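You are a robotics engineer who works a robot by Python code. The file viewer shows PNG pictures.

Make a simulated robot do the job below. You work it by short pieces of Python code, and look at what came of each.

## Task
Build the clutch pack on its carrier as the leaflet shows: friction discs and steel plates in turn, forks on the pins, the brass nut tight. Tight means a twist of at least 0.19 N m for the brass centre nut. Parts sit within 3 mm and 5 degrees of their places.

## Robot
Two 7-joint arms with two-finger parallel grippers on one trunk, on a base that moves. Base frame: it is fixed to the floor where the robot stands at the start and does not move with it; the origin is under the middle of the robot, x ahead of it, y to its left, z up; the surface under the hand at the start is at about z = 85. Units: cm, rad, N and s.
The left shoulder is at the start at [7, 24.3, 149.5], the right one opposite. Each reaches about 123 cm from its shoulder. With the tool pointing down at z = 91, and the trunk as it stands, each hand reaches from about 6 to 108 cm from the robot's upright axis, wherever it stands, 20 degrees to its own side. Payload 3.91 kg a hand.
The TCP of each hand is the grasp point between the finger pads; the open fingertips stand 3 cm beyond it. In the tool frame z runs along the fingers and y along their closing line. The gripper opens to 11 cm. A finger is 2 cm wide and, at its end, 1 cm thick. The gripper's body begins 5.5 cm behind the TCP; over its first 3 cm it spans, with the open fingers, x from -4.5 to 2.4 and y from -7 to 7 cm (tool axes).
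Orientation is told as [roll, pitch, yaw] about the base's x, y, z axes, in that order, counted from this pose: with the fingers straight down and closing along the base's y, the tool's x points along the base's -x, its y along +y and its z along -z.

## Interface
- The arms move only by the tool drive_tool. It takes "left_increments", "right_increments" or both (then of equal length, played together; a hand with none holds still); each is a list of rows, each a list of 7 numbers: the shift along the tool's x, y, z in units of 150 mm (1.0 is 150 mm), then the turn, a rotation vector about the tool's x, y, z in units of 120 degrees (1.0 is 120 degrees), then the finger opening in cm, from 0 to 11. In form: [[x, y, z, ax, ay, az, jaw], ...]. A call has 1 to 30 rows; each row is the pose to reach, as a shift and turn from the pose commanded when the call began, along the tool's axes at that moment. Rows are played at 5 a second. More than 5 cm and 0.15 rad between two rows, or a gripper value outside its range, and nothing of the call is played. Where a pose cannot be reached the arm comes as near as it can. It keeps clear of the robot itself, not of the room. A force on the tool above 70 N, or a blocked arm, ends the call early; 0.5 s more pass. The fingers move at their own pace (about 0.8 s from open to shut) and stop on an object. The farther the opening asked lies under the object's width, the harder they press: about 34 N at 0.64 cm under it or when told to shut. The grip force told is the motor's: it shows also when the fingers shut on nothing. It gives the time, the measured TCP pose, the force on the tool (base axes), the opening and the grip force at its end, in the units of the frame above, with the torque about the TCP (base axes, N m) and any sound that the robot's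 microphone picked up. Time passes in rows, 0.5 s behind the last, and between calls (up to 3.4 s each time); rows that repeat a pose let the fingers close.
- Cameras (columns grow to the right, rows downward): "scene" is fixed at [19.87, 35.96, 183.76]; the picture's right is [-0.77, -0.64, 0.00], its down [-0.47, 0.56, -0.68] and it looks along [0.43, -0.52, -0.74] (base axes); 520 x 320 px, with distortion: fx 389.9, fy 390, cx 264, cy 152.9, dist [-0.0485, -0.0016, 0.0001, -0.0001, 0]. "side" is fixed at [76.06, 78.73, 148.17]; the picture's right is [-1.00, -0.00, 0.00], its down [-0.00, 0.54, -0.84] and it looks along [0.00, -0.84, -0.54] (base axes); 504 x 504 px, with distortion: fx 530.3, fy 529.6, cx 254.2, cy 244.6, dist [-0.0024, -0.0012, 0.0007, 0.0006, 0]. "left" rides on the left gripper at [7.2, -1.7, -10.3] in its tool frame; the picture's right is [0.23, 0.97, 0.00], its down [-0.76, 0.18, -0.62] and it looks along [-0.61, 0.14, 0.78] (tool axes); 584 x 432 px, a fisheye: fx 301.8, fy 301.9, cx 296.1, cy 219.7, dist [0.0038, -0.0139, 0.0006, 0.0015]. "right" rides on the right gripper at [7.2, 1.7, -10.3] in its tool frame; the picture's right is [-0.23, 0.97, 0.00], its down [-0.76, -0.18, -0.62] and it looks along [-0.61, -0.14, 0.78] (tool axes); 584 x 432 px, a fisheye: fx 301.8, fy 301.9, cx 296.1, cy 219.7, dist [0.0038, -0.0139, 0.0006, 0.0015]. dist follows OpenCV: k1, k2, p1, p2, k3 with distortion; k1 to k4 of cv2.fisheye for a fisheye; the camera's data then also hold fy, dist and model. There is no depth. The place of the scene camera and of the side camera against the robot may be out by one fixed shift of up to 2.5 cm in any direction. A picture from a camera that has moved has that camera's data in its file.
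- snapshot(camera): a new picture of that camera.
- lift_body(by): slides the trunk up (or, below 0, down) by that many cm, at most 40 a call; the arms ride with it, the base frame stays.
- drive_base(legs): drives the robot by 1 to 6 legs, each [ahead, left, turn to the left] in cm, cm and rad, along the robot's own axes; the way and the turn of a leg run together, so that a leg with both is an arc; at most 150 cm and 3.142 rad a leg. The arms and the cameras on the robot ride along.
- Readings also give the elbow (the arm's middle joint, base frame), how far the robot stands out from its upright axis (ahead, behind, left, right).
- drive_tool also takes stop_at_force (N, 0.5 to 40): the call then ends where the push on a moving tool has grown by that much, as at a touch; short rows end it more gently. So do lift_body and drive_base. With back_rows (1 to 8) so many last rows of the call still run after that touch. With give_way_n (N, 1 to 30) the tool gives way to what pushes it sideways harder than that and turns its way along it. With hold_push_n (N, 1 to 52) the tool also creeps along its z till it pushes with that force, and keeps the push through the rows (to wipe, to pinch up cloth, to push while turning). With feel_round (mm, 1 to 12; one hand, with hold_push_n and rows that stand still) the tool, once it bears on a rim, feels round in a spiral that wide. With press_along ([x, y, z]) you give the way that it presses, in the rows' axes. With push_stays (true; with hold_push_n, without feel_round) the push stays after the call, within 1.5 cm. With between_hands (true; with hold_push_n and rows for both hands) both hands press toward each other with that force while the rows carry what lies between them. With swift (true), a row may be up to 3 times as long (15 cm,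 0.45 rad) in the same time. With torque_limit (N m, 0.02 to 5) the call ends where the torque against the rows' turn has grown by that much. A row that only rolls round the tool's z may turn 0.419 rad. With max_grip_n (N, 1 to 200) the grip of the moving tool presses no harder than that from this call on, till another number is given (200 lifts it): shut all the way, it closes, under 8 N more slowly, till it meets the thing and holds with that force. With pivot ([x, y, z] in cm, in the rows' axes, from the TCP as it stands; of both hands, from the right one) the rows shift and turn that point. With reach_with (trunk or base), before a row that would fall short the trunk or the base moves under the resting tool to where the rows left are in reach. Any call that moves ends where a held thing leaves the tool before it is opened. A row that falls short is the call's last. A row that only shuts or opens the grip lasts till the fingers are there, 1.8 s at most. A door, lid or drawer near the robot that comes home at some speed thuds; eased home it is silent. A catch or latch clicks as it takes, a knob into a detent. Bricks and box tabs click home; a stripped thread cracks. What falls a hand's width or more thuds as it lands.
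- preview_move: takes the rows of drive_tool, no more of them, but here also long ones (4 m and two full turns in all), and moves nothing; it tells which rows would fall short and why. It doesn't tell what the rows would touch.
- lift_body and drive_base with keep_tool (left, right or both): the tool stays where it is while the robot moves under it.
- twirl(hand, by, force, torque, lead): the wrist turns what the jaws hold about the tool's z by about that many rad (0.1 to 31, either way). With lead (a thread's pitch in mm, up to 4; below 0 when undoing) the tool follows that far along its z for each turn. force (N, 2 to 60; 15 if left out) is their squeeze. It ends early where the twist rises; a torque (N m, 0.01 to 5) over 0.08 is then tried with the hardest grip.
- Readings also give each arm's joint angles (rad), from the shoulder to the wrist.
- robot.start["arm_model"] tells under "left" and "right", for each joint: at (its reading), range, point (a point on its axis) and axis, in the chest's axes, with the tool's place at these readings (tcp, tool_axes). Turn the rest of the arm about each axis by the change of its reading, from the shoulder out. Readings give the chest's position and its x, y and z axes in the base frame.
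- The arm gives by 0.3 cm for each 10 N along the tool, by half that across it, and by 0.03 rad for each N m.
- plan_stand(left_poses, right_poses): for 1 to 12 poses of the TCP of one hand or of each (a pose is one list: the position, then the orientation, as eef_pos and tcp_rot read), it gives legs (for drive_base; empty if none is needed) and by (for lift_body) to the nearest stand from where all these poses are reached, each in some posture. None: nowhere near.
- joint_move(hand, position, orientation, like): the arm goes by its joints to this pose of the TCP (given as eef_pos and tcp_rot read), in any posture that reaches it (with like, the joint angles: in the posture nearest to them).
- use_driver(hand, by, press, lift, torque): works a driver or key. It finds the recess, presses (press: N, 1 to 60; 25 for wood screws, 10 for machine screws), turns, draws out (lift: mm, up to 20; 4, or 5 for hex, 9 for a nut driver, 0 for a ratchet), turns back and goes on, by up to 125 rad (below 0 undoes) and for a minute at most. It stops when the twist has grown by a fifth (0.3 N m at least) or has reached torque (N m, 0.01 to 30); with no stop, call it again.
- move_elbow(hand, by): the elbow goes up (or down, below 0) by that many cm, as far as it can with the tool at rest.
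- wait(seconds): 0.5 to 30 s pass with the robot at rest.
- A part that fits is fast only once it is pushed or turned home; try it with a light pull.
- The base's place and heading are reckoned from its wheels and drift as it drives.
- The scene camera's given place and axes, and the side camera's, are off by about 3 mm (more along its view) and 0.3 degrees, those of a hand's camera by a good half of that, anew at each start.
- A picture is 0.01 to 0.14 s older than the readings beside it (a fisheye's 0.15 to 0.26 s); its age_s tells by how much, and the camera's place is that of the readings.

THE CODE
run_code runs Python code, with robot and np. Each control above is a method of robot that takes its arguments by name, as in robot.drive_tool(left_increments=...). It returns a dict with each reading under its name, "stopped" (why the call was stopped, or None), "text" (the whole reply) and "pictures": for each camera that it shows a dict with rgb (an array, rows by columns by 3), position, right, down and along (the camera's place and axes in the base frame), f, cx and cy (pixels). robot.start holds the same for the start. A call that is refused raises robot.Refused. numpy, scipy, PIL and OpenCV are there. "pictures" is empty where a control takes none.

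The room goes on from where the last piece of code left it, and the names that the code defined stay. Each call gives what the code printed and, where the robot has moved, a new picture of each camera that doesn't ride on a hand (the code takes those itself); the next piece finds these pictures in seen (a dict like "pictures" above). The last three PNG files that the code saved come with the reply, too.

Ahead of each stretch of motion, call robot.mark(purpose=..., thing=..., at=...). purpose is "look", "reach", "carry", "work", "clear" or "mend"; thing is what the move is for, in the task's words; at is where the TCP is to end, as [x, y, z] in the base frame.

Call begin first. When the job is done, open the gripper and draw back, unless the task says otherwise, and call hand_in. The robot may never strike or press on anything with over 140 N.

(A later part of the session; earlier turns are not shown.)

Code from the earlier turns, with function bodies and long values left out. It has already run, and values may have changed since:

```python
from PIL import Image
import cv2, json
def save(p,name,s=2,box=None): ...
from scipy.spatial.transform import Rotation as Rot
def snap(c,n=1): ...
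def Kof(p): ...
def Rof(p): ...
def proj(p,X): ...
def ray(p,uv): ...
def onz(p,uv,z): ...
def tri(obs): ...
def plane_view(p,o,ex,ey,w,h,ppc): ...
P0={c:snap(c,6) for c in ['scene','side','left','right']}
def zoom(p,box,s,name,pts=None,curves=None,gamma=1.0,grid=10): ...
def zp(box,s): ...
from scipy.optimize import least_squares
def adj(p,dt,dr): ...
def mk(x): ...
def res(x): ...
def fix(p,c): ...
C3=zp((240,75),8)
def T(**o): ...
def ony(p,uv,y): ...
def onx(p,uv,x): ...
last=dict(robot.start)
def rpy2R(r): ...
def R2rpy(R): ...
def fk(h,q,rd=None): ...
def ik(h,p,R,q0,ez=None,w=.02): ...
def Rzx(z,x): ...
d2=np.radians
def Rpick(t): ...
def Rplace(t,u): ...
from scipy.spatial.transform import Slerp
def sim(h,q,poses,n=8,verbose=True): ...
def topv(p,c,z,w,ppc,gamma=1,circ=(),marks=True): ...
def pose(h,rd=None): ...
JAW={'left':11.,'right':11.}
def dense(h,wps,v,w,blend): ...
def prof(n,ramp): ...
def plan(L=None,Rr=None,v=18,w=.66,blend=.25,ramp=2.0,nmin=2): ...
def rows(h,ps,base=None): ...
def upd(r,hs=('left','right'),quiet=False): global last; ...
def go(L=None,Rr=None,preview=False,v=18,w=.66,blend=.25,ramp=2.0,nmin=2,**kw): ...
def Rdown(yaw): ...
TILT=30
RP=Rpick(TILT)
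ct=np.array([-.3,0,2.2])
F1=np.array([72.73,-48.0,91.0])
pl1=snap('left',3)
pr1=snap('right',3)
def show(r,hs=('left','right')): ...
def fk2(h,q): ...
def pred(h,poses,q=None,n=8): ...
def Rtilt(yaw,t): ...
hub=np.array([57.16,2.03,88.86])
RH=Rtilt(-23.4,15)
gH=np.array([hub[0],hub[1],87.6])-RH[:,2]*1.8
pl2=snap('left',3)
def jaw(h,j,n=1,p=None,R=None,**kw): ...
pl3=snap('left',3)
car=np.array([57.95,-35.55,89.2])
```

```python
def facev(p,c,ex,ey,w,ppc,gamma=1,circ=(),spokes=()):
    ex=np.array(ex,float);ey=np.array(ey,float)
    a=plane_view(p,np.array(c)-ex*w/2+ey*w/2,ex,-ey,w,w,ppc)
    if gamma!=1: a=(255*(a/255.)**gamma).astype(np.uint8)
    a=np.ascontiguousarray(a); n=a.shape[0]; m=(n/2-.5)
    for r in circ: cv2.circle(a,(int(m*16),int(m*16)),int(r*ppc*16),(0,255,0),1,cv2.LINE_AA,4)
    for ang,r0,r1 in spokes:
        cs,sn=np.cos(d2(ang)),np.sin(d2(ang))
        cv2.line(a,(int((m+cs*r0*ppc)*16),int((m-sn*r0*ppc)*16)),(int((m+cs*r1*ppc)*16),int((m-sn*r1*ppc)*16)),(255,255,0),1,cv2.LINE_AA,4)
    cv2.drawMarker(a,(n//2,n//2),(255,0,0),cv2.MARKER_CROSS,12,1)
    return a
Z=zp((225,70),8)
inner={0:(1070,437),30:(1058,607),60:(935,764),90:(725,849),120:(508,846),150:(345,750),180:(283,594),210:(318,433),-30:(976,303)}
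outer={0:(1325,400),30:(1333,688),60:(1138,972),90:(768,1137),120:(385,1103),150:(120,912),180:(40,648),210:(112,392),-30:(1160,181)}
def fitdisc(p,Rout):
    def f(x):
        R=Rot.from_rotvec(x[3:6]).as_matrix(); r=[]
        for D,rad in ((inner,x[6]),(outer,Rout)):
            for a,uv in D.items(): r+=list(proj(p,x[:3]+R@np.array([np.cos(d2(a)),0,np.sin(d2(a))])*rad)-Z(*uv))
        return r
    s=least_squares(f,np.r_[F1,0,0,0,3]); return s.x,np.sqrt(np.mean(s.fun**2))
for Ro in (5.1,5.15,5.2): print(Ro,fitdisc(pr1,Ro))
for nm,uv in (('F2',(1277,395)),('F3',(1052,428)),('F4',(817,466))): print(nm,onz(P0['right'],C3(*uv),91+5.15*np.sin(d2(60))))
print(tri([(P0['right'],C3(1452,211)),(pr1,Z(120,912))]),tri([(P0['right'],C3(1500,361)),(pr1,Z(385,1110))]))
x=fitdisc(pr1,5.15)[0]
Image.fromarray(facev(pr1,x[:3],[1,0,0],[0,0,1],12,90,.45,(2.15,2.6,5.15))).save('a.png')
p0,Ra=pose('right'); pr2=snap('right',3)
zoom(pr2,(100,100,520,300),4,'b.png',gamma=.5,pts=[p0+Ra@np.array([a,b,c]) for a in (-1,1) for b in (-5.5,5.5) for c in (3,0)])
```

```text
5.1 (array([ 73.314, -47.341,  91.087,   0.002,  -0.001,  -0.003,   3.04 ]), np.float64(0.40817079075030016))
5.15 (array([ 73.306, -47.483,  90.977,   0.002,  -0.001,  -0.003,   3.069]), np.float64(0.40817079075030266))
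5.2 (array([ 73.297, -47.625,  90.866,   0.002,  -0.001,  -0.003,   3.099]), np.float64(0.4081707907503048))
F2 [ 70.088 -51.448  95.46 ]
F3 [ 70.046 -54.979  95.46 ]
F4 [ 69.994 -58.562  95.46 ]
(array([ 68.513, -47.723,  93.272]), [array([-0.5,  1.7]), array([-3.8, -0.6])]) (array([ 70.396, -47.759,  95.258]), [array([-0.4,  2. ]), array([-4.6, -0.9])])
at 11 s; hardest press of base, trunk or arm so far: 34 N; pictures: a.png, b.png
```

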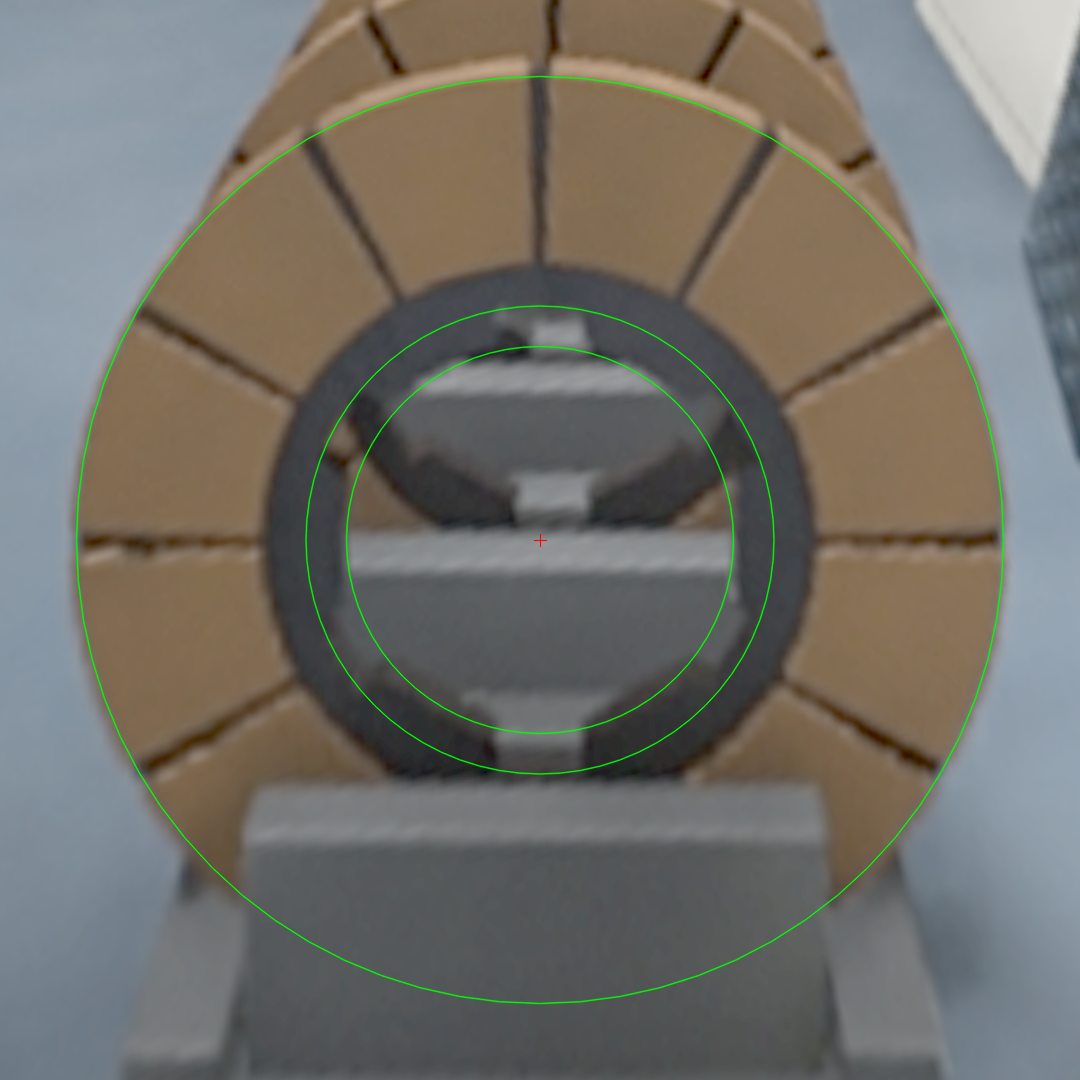

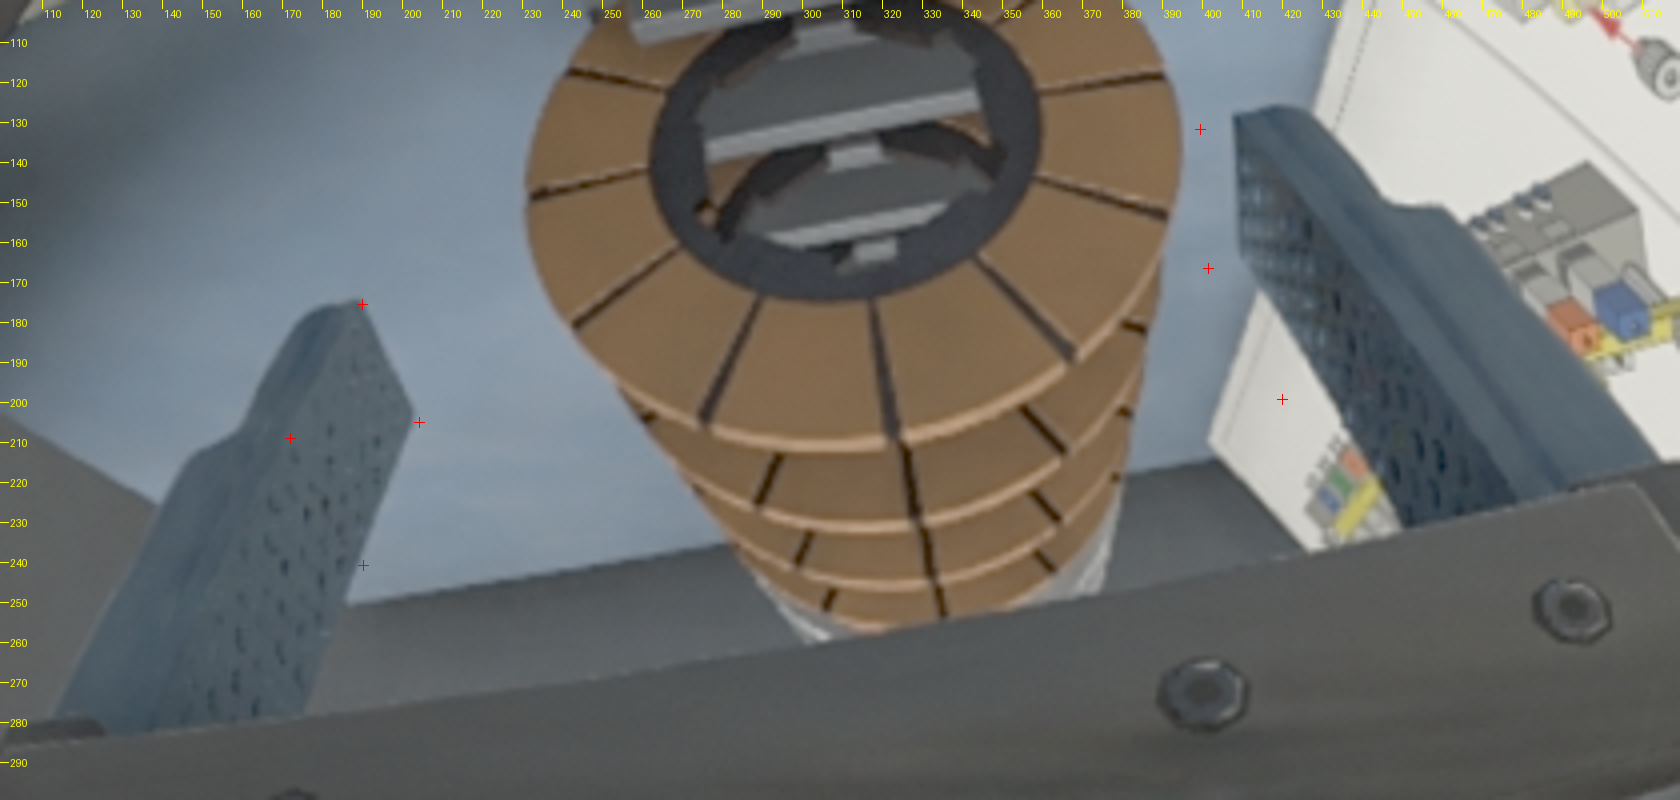

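```python
Z4=zp((100,100),4)
tips={(1,-1):Z4(360,300),(-1,-1):Z4(413,413),(1,1):Z4(1234,116),(-1,1):Z4(1241,257)}
def intool(p,ps):
    p0,Ra=ps; q=dict(p); q['position']=Ra.T@(np.array(p['position'])-p0)
    for k in ['right','down','along']: q[k]=Ra.T@np.array(p[k])
    return q
ptR=intool(pr2,pose('right')); print({k:v for k,v in ptR.items() if k!='rgb'})
for k,uv in tips.items(): print(k,onz(ptR,uv,3),onz(ptR,uv,2.5))
ptL=intool(P0['left'],pose('left',robot.start))
zoom(ptL,(90,100,510,300),4,'b.png',gamma=.5,pts=[np.array([a,b,c]) for a in (-1,1) for b in (-5.5,5.5) for c in (3,0)])
ptL2=intool(pl3,pose('left'))
zoom(ptL2,(170,100,430,300),6,'c.png',gamma=.5,pts=[np.array([a,b,c]) for a in (-1,1) for b in (-2.485,2.485) for c in (3,0)])
psd=fix(snap('side',3),'side'); p0,Ra=pose('right')
zoom(psd,(235,100,320,195),10,'a.png',gamma=.6,pts=[p0+Ra@np.array([a,b,c]) for a in (-1,1) for b in (-5.5,5.5) for c in (3,)])
```

```text
{'position': array([  7.218,   1.758, -10.453]), 'right': array([-0.227,  0.974,  0.   ]), 'down': array([-0.762, -0.177, -0.622]), 'along': array([-0.606, -0.142,  0.783]), 'f': 301.8, 'cx': 296.1, 'cy': 219.7, 'fy': 301.9, 'dist': array([ 0.004, -0.014,  0.001,  0.002]), 'model': 'fisheye', 'age_s': 0.203}
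(1, -1) [ 1.08  -5.509  3.   ] [ 1.308 -5.239  2.5  ]
(-1, -1) [-0.822 -5.521  3.   ] [-0.523 -5.251  2.5  ]
(1, 1) [1.111 5.953 3.   ] [1.338 5.797 2.5  ]
(-1, 1) [-0.908  5.963  3.   ] [-0.606  5.806  2.5  ]
at 11 s; hardest press of base, trunk or arm so far: 34 N; pictures: b.png, c.png, a.png
```

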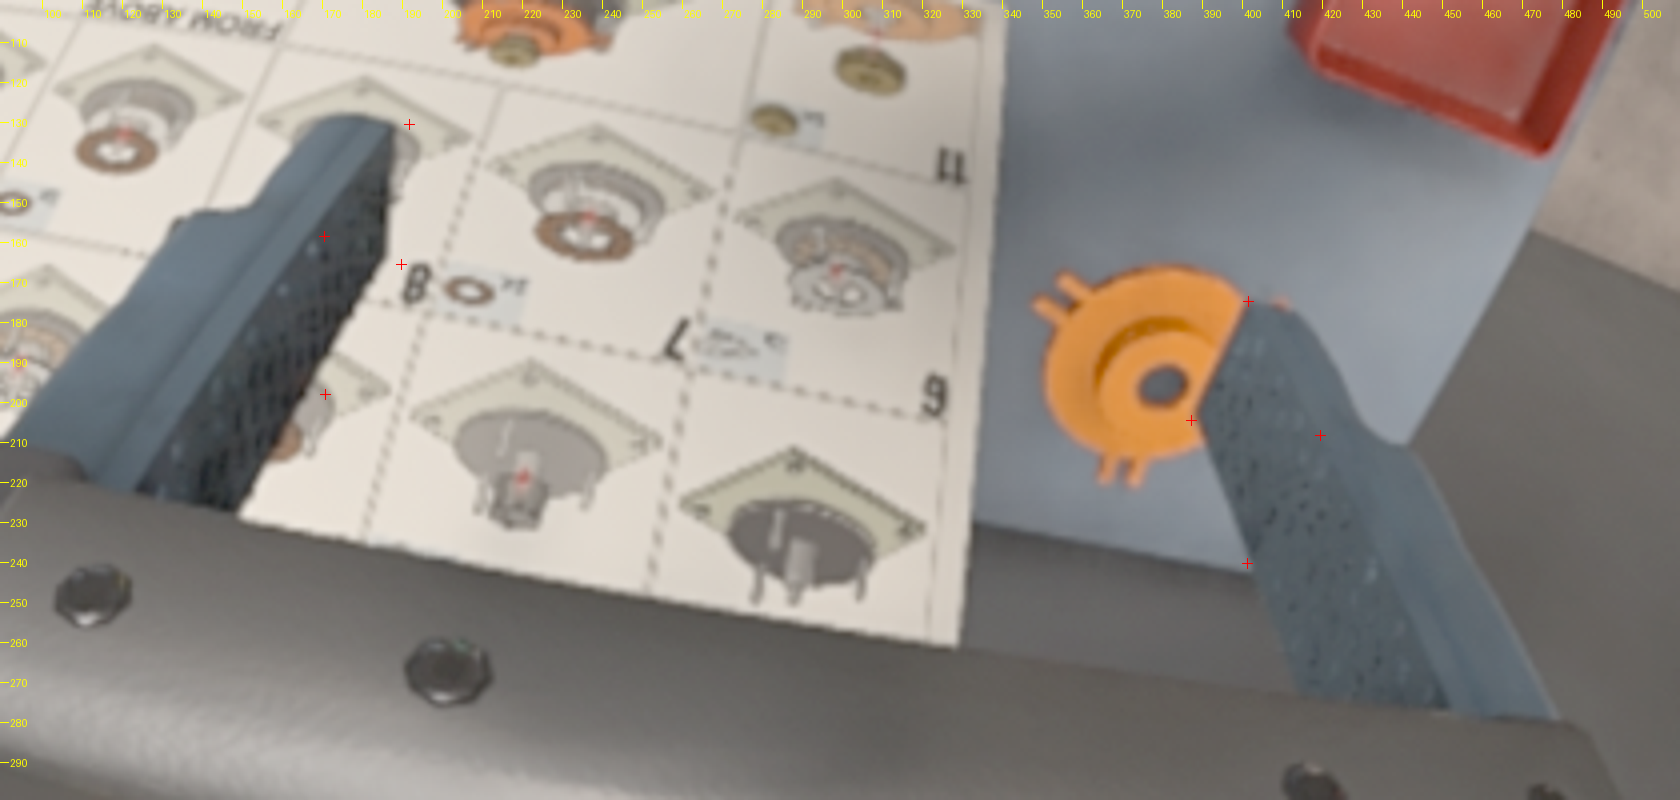

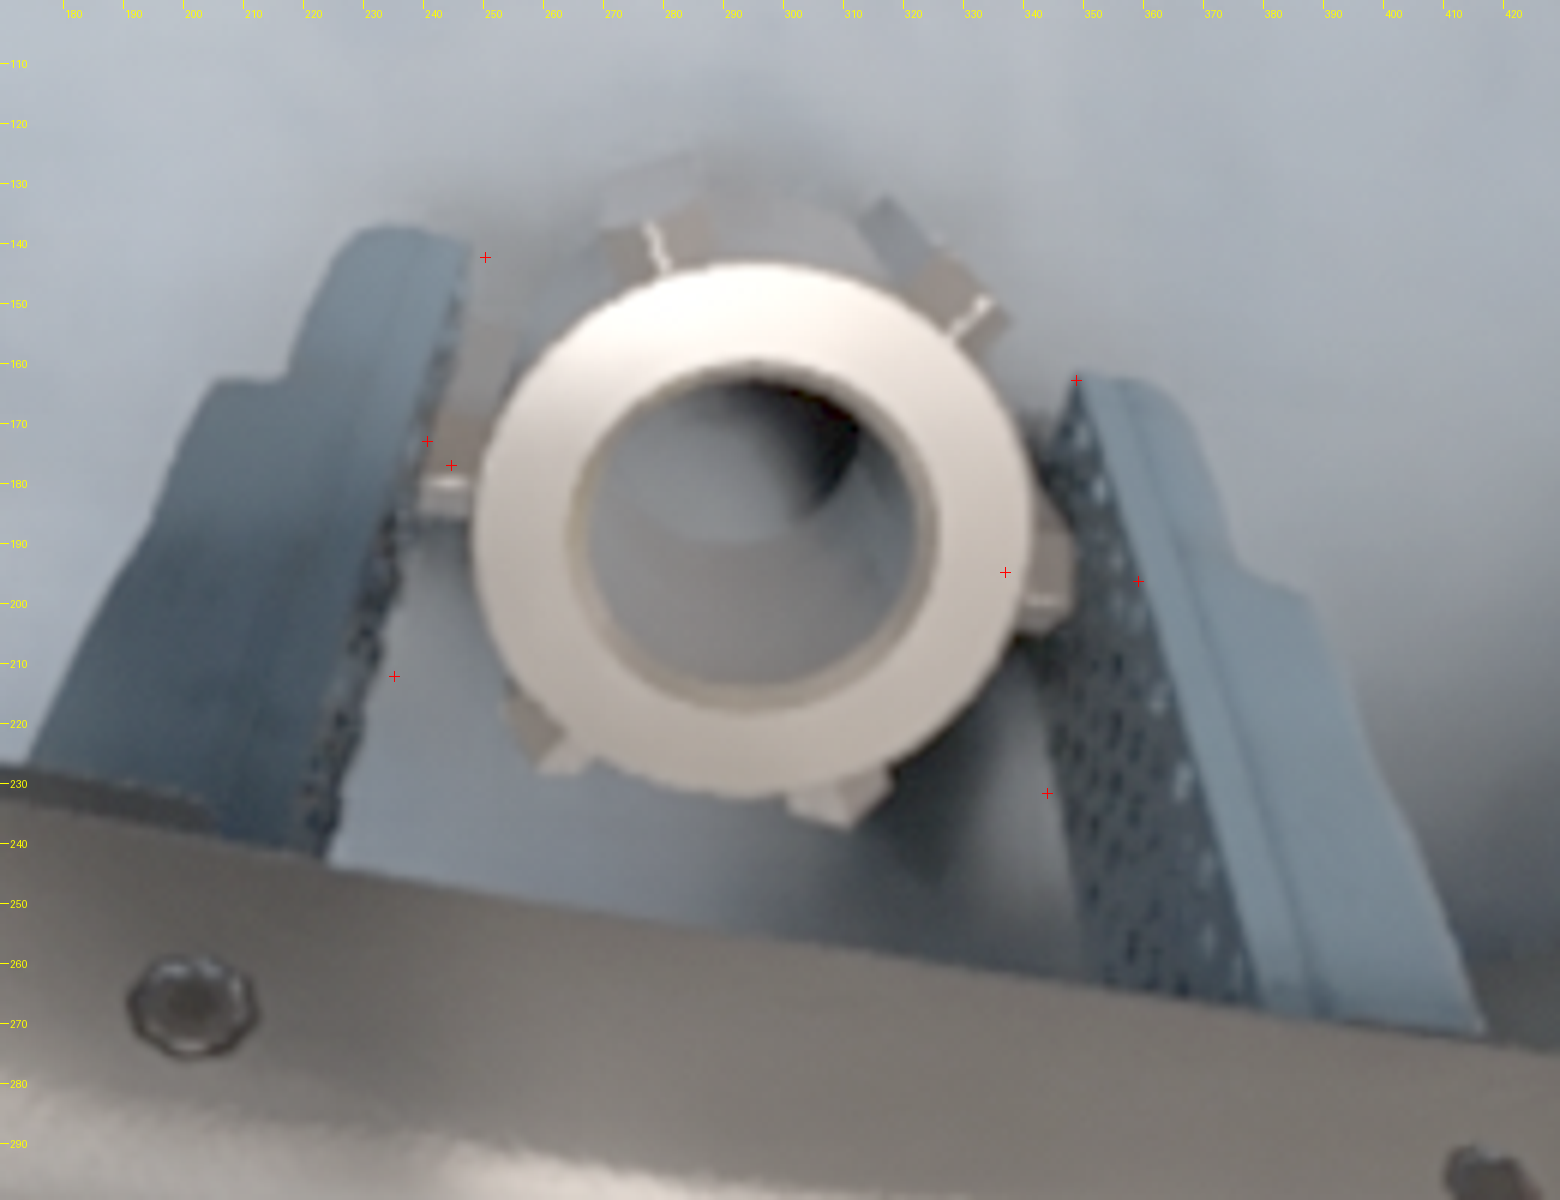

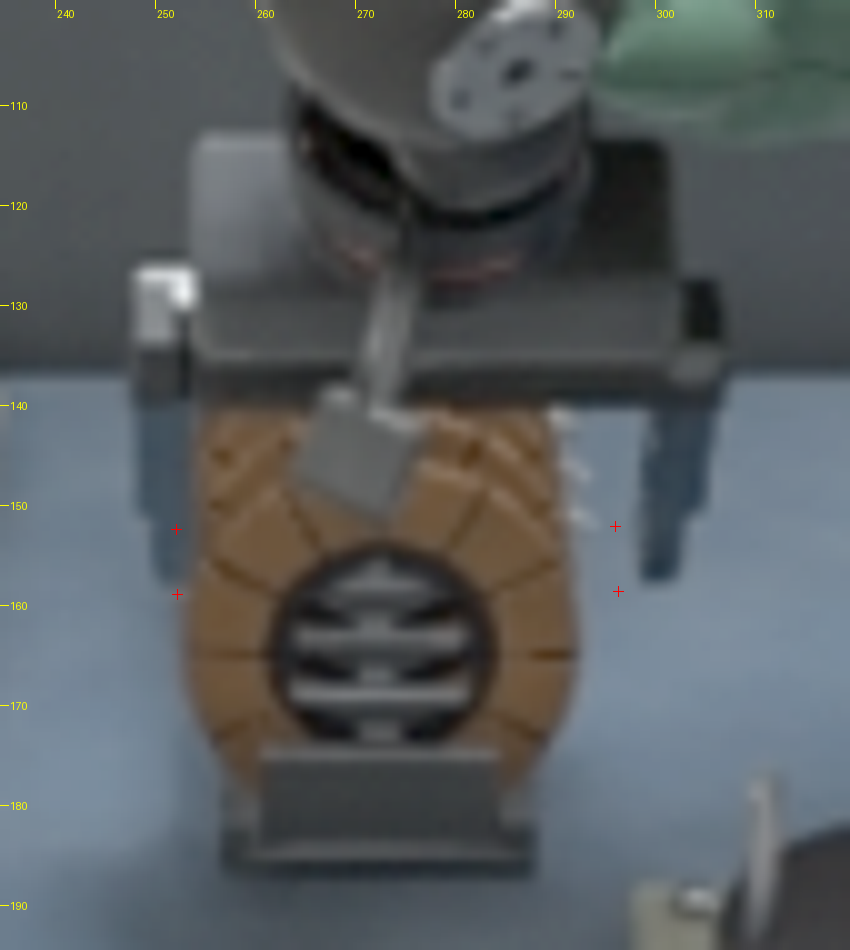

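```python
MOUNT={'right':Rof(ptR),'left':Rof(ptL)}
DEL={'right':np.array([-.25,-.26,.3]),'left':np.array([-.15,.1,.2])}
CPOS={'right':np.array([7.25,1.7,-10.45]),'left':np.array([7.19,-1.7,-10.44])}
def hsnap(h,n=3):
    p=snap(h,n); Rt=Rof(p).T@MOUNT[h]; p['tool']=(np.array(p['position'])-Rt@CPOS[h],Rt); p['read']=pose(h)
    p['position']=np.array(p['position'])+Rt@DEL[h]; return p
F1=np.array([73.08,-48.03,90.8]); g=F1-RP@ct
robot.mark(purpose='reach',thing='first friction disc',at=list(g))
r=go(Rr=[(g-RP[:,2]*3,RP),(g,RP)],v=4,stop_at_force=6)
pr3=hsnap('right'); print(pr3['tool'][0]); save(pr3,'a.png')
Image.fromarray(facev(pr3,F1+[0,.2,0],[1,0,0],[0,0,1],14,80,.45,(3.07,5.15))).save('b.png')
```

```text
t 14.5 stopped: None {'hardest press of base, trunk or arm so far': '34 N', 'stops so far': 1}
  right [72.94, -46.66, 92.55] [-0.006, -0.524, -1.562] F [0.8, -0.4, -0.5]  T [0.01, 0.01, -0.01] w 10.99 0.1 
     q [0.347, 0.628, -0.476, 1.613, 0.208, -1.836, 1.888] elb [25.48, -54.41, 108.52]
[ 72.969 -46.767  92.574]
at 15 s; hardest press of base, trunk or arm so far: 34 N; pictures: scene, side, a.png, b.png
```

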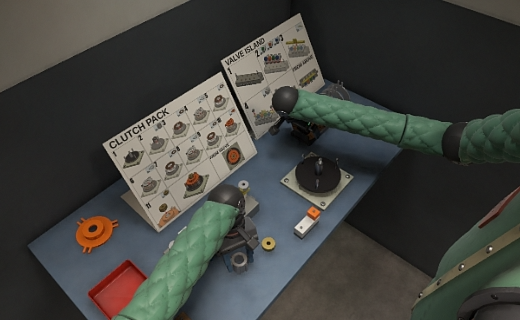

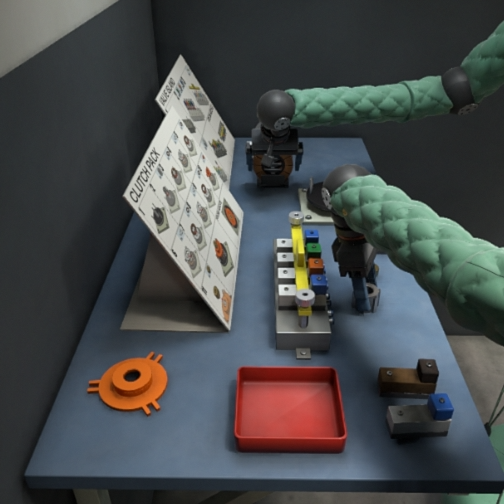

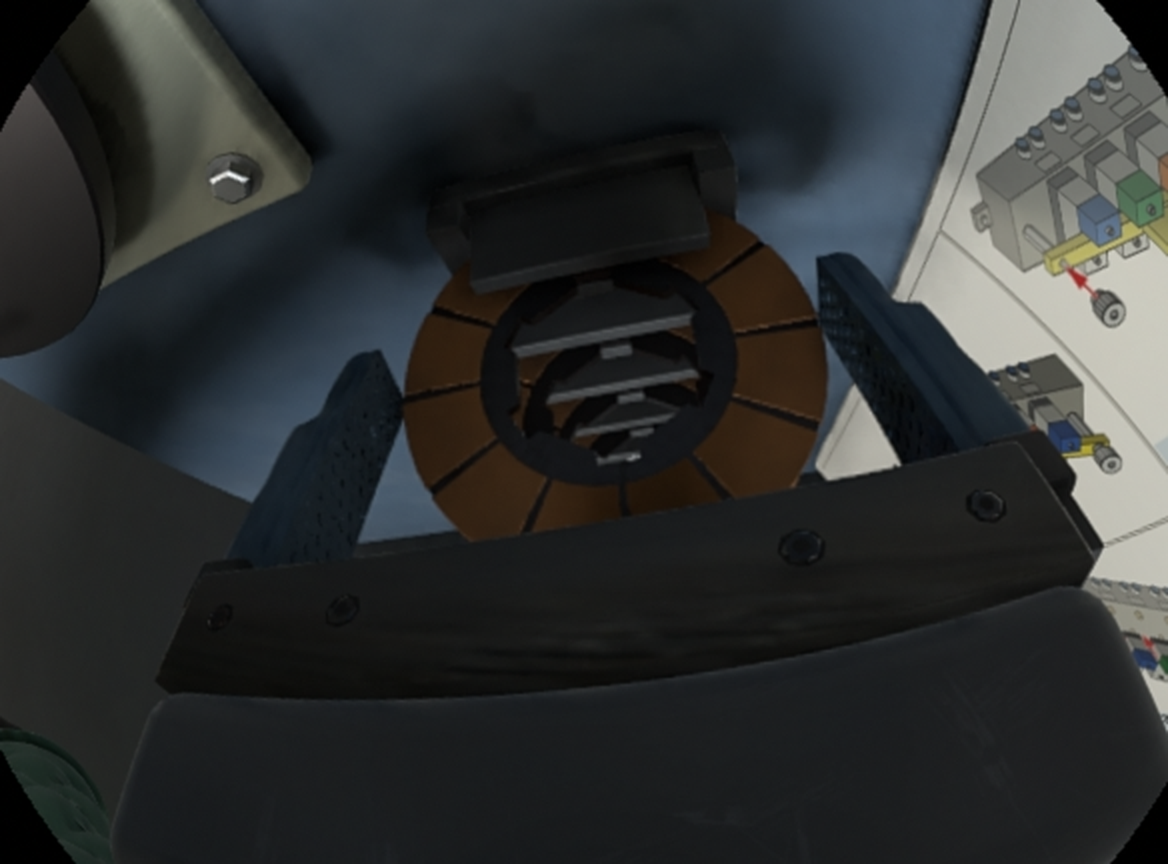

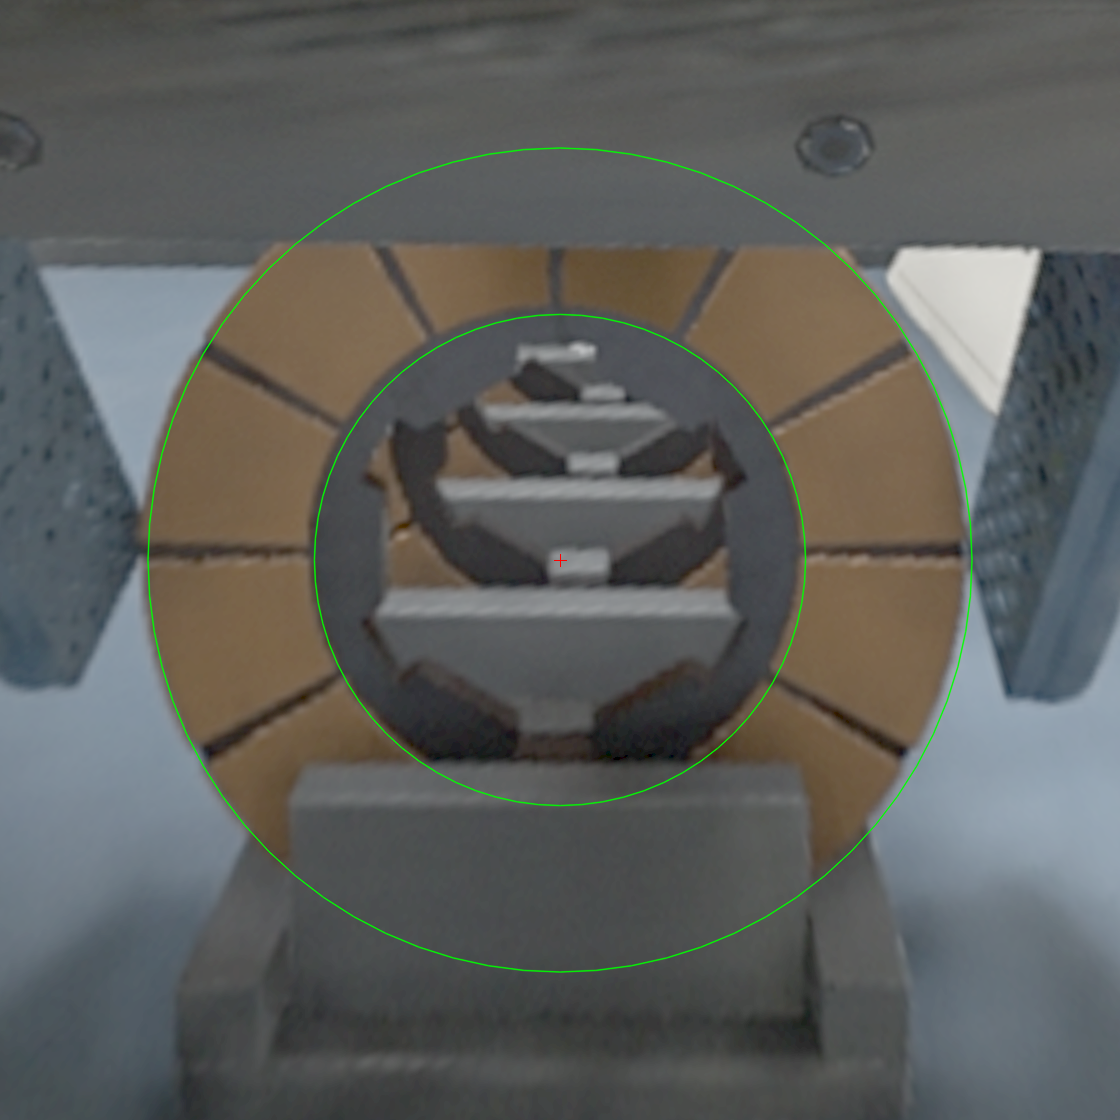

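```python
def close_at(h,p,R,f,n0=2,n1=4,j=0):
    ps=[(np.array(p,float),R,JAW[h])]*n0+[(np.array(p,float),R,j)]*n1
    r=robot.drive_tool(**{h+'_increments':rows(h,ps)},max_grip_n=f); JAW[h]=j; return upd(r,[h])
p0,Ra=pose('right')
r=close_at('right',p0+[.05,-.26,-.15],RP,30)
pr4=hsnap('right'); print(pr4['tool'][0])
Image.fromarray(facev(pr4,F1+[0,.2,0],[1,0,0],[0,0,1],14,80,.45,(3.07,5.15))).save('b.png')
zoom(pr4,(150,110,470,280),5,'a.png',gamma=.45)
```

```text
t 16.3 stopped: None {'hardest press of base, trunk or arm so far': '34 N', 'stops so far': 1}
  right [73.24, -46.93, 92.48] [0.006, -0.522, -1.577] F [0.0, -1.1, 0.0] [0.07, -0.19, -0.06] T [0.0, -0.03, -0.02] w 10.22 29.6 
     q [0.346, 0.627, -0.473, 1.607, 0.204, -1.829, 1.895] elb [25.22, -54.58, 108.42]
[ 73.047 -46.984  92.218]
at 16 s; hardest press of base, trunk or arm so far: 34 N; pictures: scene, side, b.png, a.png
```

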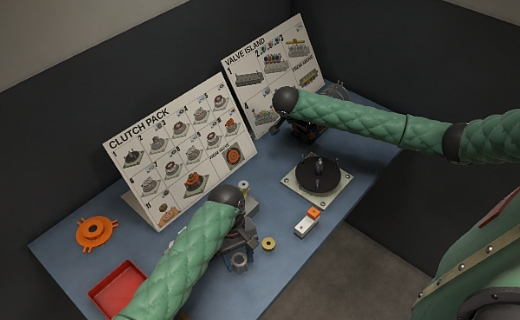

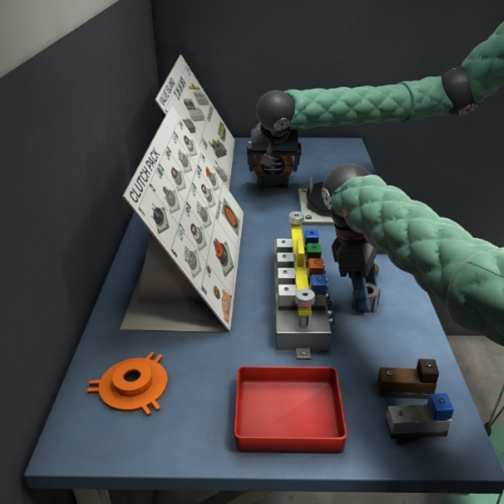

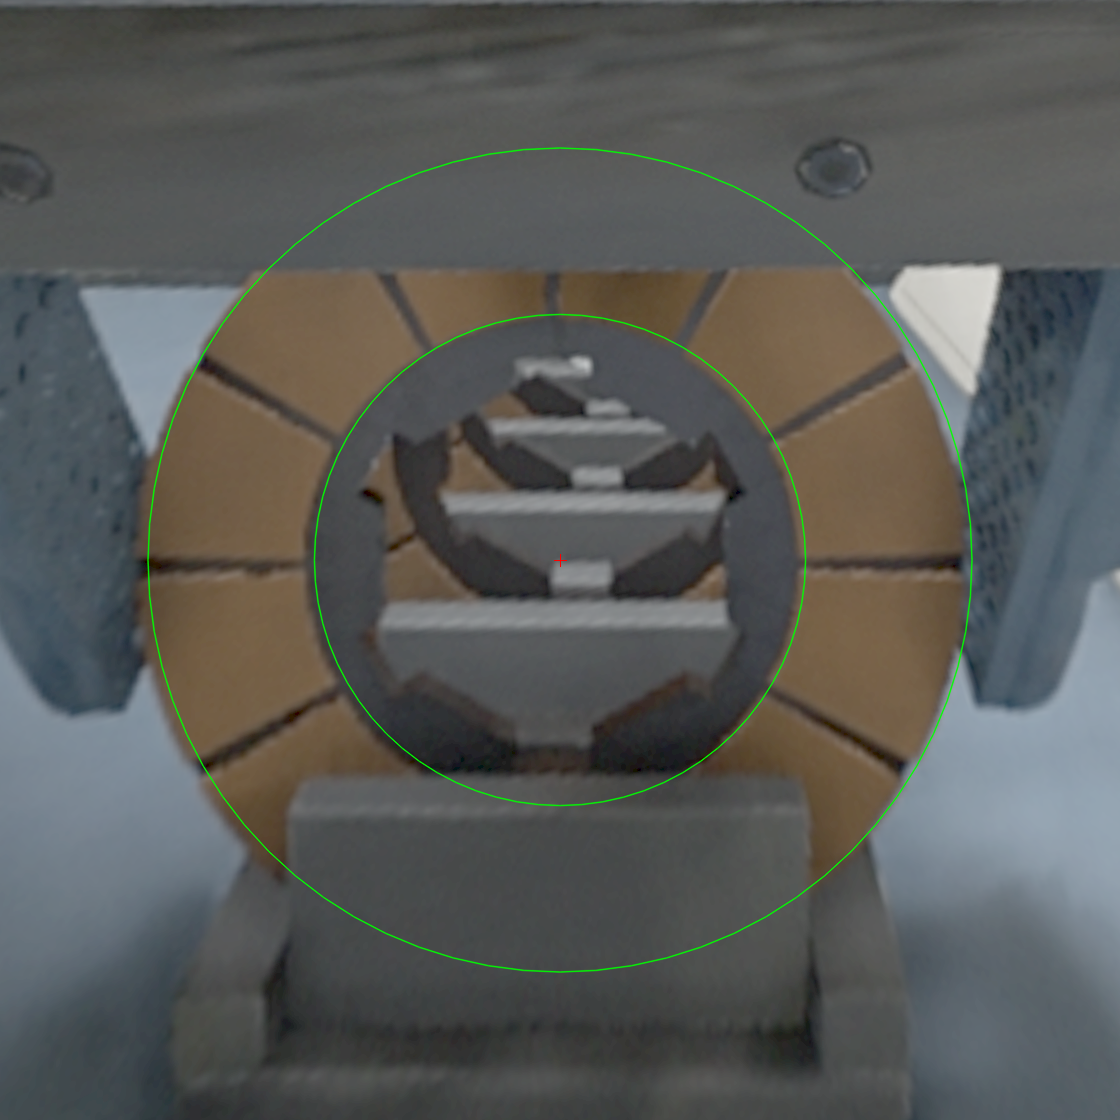

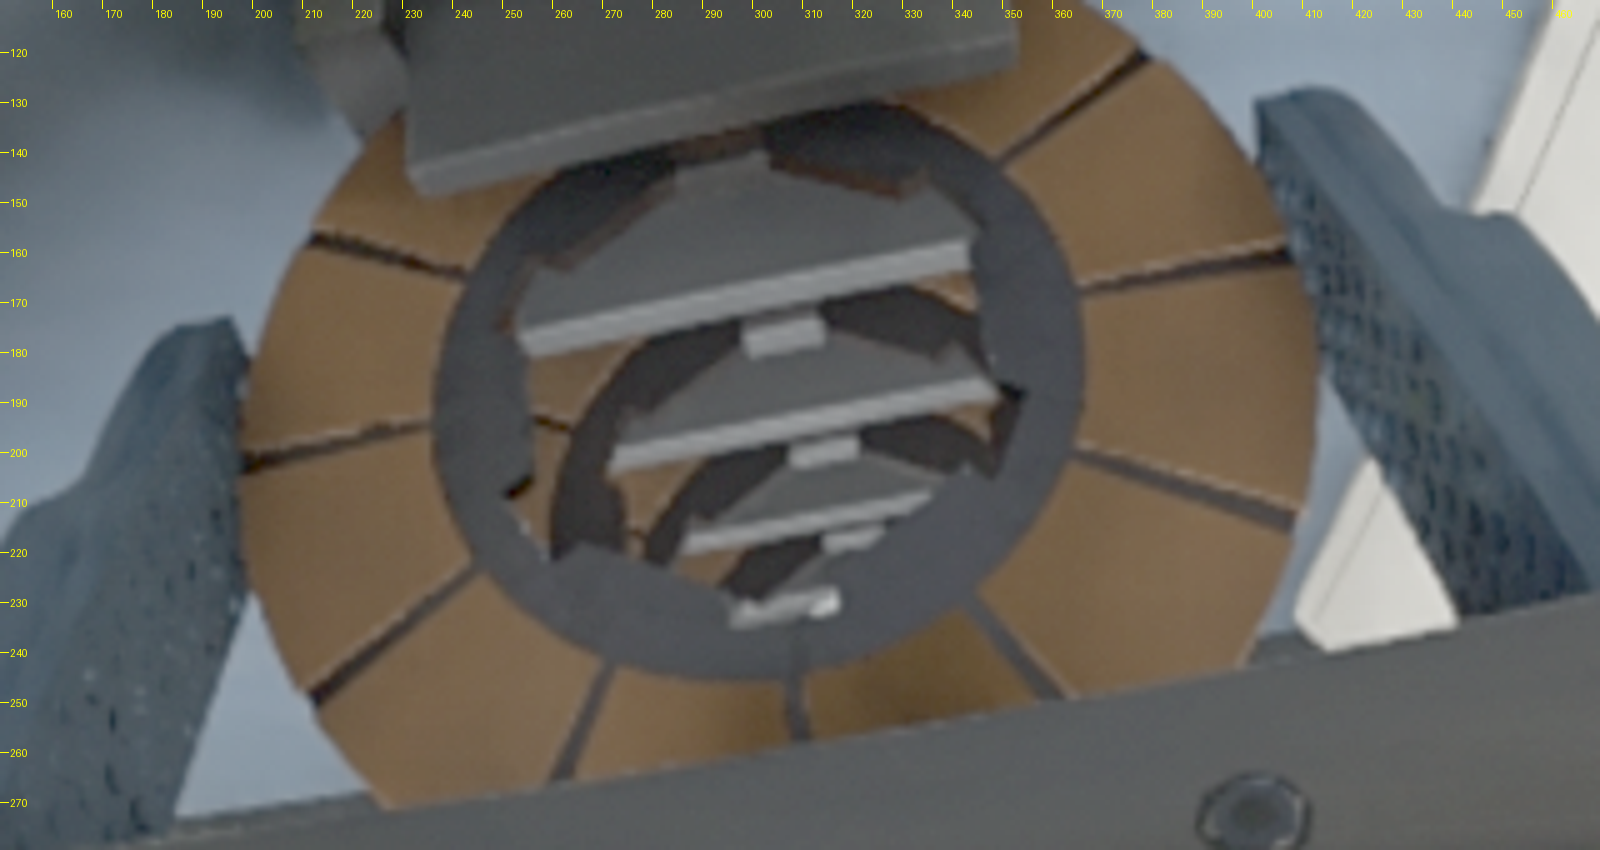

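```python
def meanpose(lst):
    return np.mean([a[0] for a in lst],0), Rot.from_matrix([a[1] for a in lst]).mean().as_matrix()
def meas(h,rd=None):
    rd=rd or last; return np.array(rd[h+'_eef_pos'],float), rpy2R(rd[h+'_tcp_rot'])
pl4=hsnap('left')
CMD={'right':(meanpose([meas('right'),pr4['tool']])[0],meanpose([meas('right'),pr4['tool']])[1]),'left':meanpose([meas('left'),pl4['tool']])}
def pose(h,rd=None): return CMD[h] if rd is None else meas(h,rd)
def play(pl,**kw):
    r=robot.drive_tool(**{h+'_increments':rows(h,ps) for h,ps in pl.items()},**kw)
    upd(r,list(pl))
    for h in pl:
        JAW[h]=pl[h][-1][2]
        CMD[h]=meas(h) if r['stopped'] else (np.array(pl[h][-1][0]),pl[h][-1][1])
    return r
def go(L=None,Rr=None,preview=False,v=18,w=.66,blend=.25,ramp=2.0,nmin=2,**kw):
    pl=plan(L,Rr,v,w,blend,ramp,nmin); n=len(next(iter(pl.values())))
    assert n<=30,n
    if preview:
        print(n,robot.preview_move(**{h+'_increments':rows(h,ps) for h,ps in pl.items()})['text']); return pl
    return play(pl,**kw)
def close_at(h,p,R,f,n0=2,n1=4,j=0):
    return play({h:[(np.array(p,float),R,JAW[h])]*n0+[(np.array(p,float),R,j)]*n1},max_grip_n=f)
def jaw(h,j,n=1,**kw): return play({h:[CMD[h]+(j,)]*n},**kw)
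def boxpts(x,y,z,st=.8):
    g=[np.linspace(a,b,max(2,int(abs(b-a)/st)+1)) for a,b in (x,y,z)]
    X=np.stack(np.meshgrid(*g,indexing='ij'),-1); m=np.ones(X.shape[:3],bool); m[1:-1,1:-1,1:-1]=False; return X[m]
def gpts(h,w):
    s=1 if h=='right' else -1
    return {'fing':np.vstack([boxpts((-1,1),(k*w/2,k*(w/2+1)),(0,3),.4) for k in (1,-1)]+[boxpts((-1,1),(k*w/2,k*(w/2+1.6)),(-4,0),.4) for k in (1,-1)]+[boxpts((-1.3,1.3),(k*w/2,k*(w/2+1.7)),(-7,-4)) for k in (1,-1)]),
     'body':np.vstack([boxpts((-2.4,2.4),(-6.2,6.2),(-11,-5.5),.5),boxpts((-4.5,-2.4),(-3,3),(-11,-7)),boxpts((-3.5,3.5),(-3.5,3.5),(-16,-11))]),
     'cam':boxpts((6,10),(s*0,s*4),(-13.5,-9))}
def sd_box(X,lo,hi):
    q=np.maximum(np.array(lo)-X,X-np.array(hi)); return np.linalg.norm(np.maximum(q,0),axis=1)+np.minimum(q.max(1),0)
def sd_cyl(X,c,ax,r,hh):
    d=X-np.array(c); a=d[:,ax]; rr=np.sqrt(np.maximum((d**2).sum(1)-a*a,0)); q=np.c_[rr-r,abs(a)-hh]; return np.linalg.norm(np.maximum(q,0),axis=1)+np.minimum(q.max(1),0)
RACK={n:np.array([73.03,-48.03-3.56*i,90.8]) for i,n in enumerate(['F1','F2','F3','F4','S1','S2','S3'])}
INRACK=['F2','F3','F4','S1','S2','S3']
def env(X):
    o={'table':X[:,2]-85.4+np.maximum(0,44-X[:,0]),'wall':X[:,1]+84,'rack':sd_box(X,(69,-71,85),(77,-46.5,88.2)),
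       'island':sd_box(X,(64.5,-16,85),(74,14,97.5)),'valve':sd_box(X,(48,-22,85),(53,-13,91.5)),
       'leaf':np.maximum.reduce([-((X[:,0]-np.where(X[:,1]>-35,80.5,84.3))*.87-(X[:,2]-85.3)*.49),X[:,2]-112,X[:,1]-9.3]),
       'carrier':np.minimum(sd_cyl(X,car-[0,0,2],2,7.1,2),sd_cyl(X,car+[0,0,3.25],2,1.1,3.25)),
       'pins':np.min([sd_cyl(X,car+[6.1*np.cos(a),6.1*np.sin(a),2.15],2,.33,2.15) for a in d2([0,120,240])],0)}
    if INRACK:
        o['discs']=np.min([sd_cyl(X,RACK[n],1,5.15,.2) for n in INRACK]+[sd_box(X,RACK[n]+[-1,-.2,5],RACK[n]+[1,.2,7]) for n in INRACK if n[0]=='S']+[sd_box(X,RACK[n]+[-6.6,-.2,-4.4],RACK[n]+[6.6,.2,-1.9]) for n in INRACK if n[0]=='S'],0)
    return o
from scipy.spatial import cKDTree
HELD={'left':None,'right':None}
def check(pl,lim=4):
    n=len(next(iter(pl.values()))); q={h:np.array(last[h+'_joint angles']) for h in CMD}
    off={h:fk(h,q[h])[0]-meas(h)[0] for h in CMD}; worst={}; els={h:[] for h in pl}; qs={h:[] for h in pl}
    for i in range(n):
        cl={}
        for h in CMD:
            p,R,j=pl[h][i] if h in pl else CMD[h]+(JAW[h],)
            if h in pl: q[h],c,e=ik(h,p+off[h],R,q[h]); els[h].append(e); qs[h].append(q[h])
            pts=fk(h,q[h])[2]; G={k:(v@R.T+p,0) for k,v in gpts(h,j if j>0 else last[h+'_width']).items()}
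            if HELD[h] is not None: G['held']=(HELD[h]@R.T+p,0)
            G['arm']=(np.linspace(pts[3],p-19*R[:,2],20),5.5); cl[h]=G
            if h in pl:
                for k,(X,rad) in G.items():
                    for e,d in env(X).items():
                        d=d.min()-rad
                        if d<worst.get((h,k,e),(lim,))[0]: worst[(h,k,e)]=(round(float(d),2),i)
        for k,(X,r1) in cl['left'].items():
            t=cKDTree(X)
            for k2,(Y,r2) in cl['right'].items():
                d=t.query(Y)[0].min()-r1-r2
                if d<worst.get(('LR',),(99,))[0]: worst[('LR',)]=(round(float(d),2),i,k,k2)
    print(worst)
    for h in pl: print(h,'elbow y range',np.min(els[h],0)[1].round(1),np.max(els[h],0)[1].round(1),'end',els[h][-1],'qmin',np.min(qs[h],0),'qmax',np.max(qs[h],0))
def ringpts(c,R,r,n=36):
    a=np.linspace(0,2*np.pi,n+1); return np.array(c)+np.c_[r*np.cos(a),r*np.sin(a),0*a]@np.array(R).T
# frames of held parts in the tools
pL,RL=CMD['left']; hub_t=RL.T@(np.array([57.16,1.88,88.86])-pL); hubR_t=RL.T@Rot.from_euler('z',6.6,degrees=True).as_matrix()
pR,RR=CMD['right']; disc_t=RR.T@(np.array([73.1,-48.03,90.8])-pR); DR_t=RP.T@np.array([[0,0,1],[1,0,0],[0,1,0.]]).T   # columns: u, w, n
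print(hub_t,disc_t,np.linalg.det(DR_t))
HELD['left']=np.vstack([ringpts(hub_t-hubR_t[:,2]*z,hubR_t,2.5) for z in (0,3.5)]); HELD['right']=ringpts(disc_t,DR_t,5.15)
def Rz(a): return Rot.from_euler('z',a,degrees=True).as_matrix()
def tcp_for(c,Ro,c_t,R_t):
    R=Ro@R_t.T; return np.array(c,float)-R@c_t,R
RPL=Rplace(TILT,240); Rmid=Slerp([0,1],Rot.from_matrix([RP,RPL]))(.3).as_matrix()
wR=[(pR+[0,0,6],RR),(pR+[-1.5,-.5,11],RR),(np.array([66,-56,106])-Rmid@disc_t,Rmid)]
pl=go(Rr=wR,preview=True,v=14); check(pl)
```

```text
[ 0.236 -0.123  0.665] [-0.157 -0.049  1.878] 1.0
10 every row is in reach
{('right', 'fing', 'rack'): (1.96, 0), ('right', 'fing', 'discs'): (2.05, 0), ('right', 'held', 'table'): (0.95, 0), ('right', 'held', 'rack'): (-1.53, 0), ('right', 'held', 'discs'): (2.54, 5), ('LR',): (27.92, 3, 'arm', 'cam')}
right elbow y range -59.2 -54.5 end [ 17.095 -59.124 109.596] qmin [ 0.157  0.63  -0.469  1.615  0.212 -1.984  1.851] qmax [ 0.37   0.713  0.06   1.871  0.674 -1.842  1.889]
at 16 s; hardest press of base, trunk or arm so far: 34 N; pictures: scene, side
```

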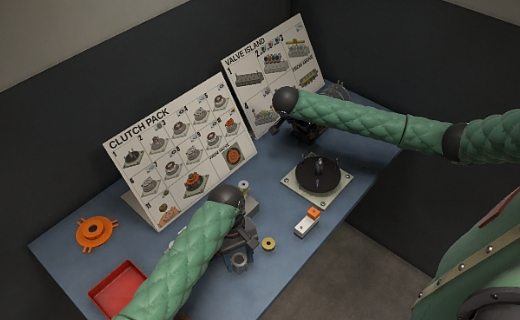

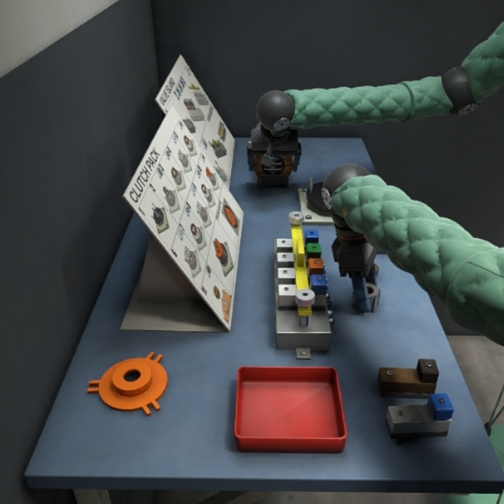

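```python
pH,RHp=tcp_for([57.95,-35.5,100.8],Rz(0),hub_t,hubR_t)
wL=[(pL+[-.3,-1.2,4],RL),(pL+[-1,-12,11.5],None),(pH+[-.5,8,.7],RHp),(pH,RHp)]
Rmid=Slerp([0,1],Rot.from_matrix([RP,RPL]))(.35).as_matrix()
wR=[(pR+[0,0,6.5],RR),(pR+[-1,-1,11],RR),(np.array([67,-57,105])-Rmid@disc_t,Rmid)]
pl=go(L=wL,Rr=wR,preview=True,v=16); check(pl)
```

```text
16 every row is in reach
{('right', 'fing', 'rack'): (1.75, 0), ('right', 'fing', 'discs'): (2.05, 0), ('right', 'held', 'table'): (0.7, 0), ('right', 'held', 'rack'): (-1.43, 0), ('right', 'held', 'discs'): (1.92, 8), ('left', 'fing', 'table'): (1.6, 0), ('left', 'fing', 'island'): (2.52, 0), ('left', 'body', 'island'): (-0.18, 0), ('left', 'held', 'table'): (0.68, 0), ('LR',): (4.75, 15, 'arm', 'cam'), ('left', 'fing', 'carrier'): (2.66, 14), ('left', 'held', 'carrier'): (1.77, 14)}
left elbow y range 11.2 46.5 end [ 51.375  11.21  121.342] qmin [ 0.856 -0.18  -1.475  1.276  1.105 -1.783  0.872] qmax [ 0.997  0.486 -1.43   1.805  1.194 -1.619  1.034]
right elbow y range -58.8 -54.5 end [ 17.247 -58.579 109.161] qmin [ 0.159  0.629 -0.47   1.612  0.211 -1.973  1.838] qmax [ 0.372  0.707  0.095  1.824  0.723 -1.838  1.89 ]
at 16 s; hardest press of base, trunk or arm so far: 34 N; pictures: scene, side
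```

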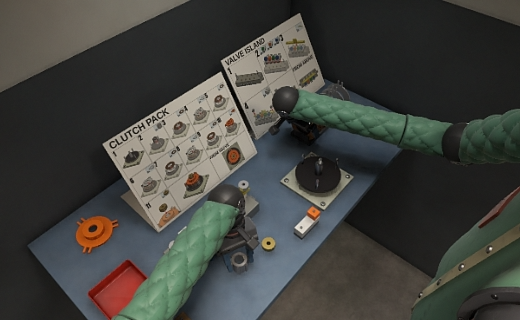

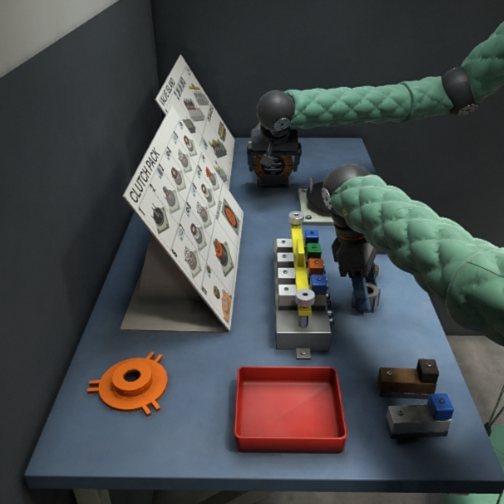

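```python
robot.mark(purpose='carry',thing='hub',at=list(pH-[0,0,8]))
r=go(L=wL,Rr=wR,v=16)
pl5=hsnap('left'); pr5=hsnap('right'); print(pl5['tool'][0],CMD['left'][0],pr5['tool'][0],CMD['right'][0])
save(pl5,'a.png'); save(pr5,'c.png')
Image.fromarray(topv(pl5,car,89.2,18,60,.6,(1.1,6.1,7.1))).save('b.png')
```

```text
t 20.0 stopped: None {'hardest press of base, trunk or arm so far': '34 N', 'stops so far': 1}
  left [58.56, -35.82, 101.24] [-0.005, 0.26, -0.521] F [-0.8, -0.1, -3.8]  T [0.0, -0.04, -0.02] w 4.96 30.2 
     q [1.002, -0.169, -1.471, 1.297, 1.182, -1.74, 0.927] elb [51.57, 11.54, 121.68]
  right [67.11, -56.81, 106.93] [0.096, 0.024, -1.745] F [-0.4, -0.3, -1.0]  T [0.0, -0.04, -0.04] w 10.22 28.7 
     q [0.154, 0.815, -0.016, 1.833, 0.84, -1.784, 1.951] elb [16.13, -63.46, 113.26]
[ 58.371 -35.749 101.346] [ 58.358 -35.591 101.382] [ 66.974 -56.849 106.721] [ 66.885 -56.864 106.876]
at 20 s; hardest press of base, trunk or arm so far: 34 N; pictures: scene, side, a.png, c.png, b.png
```

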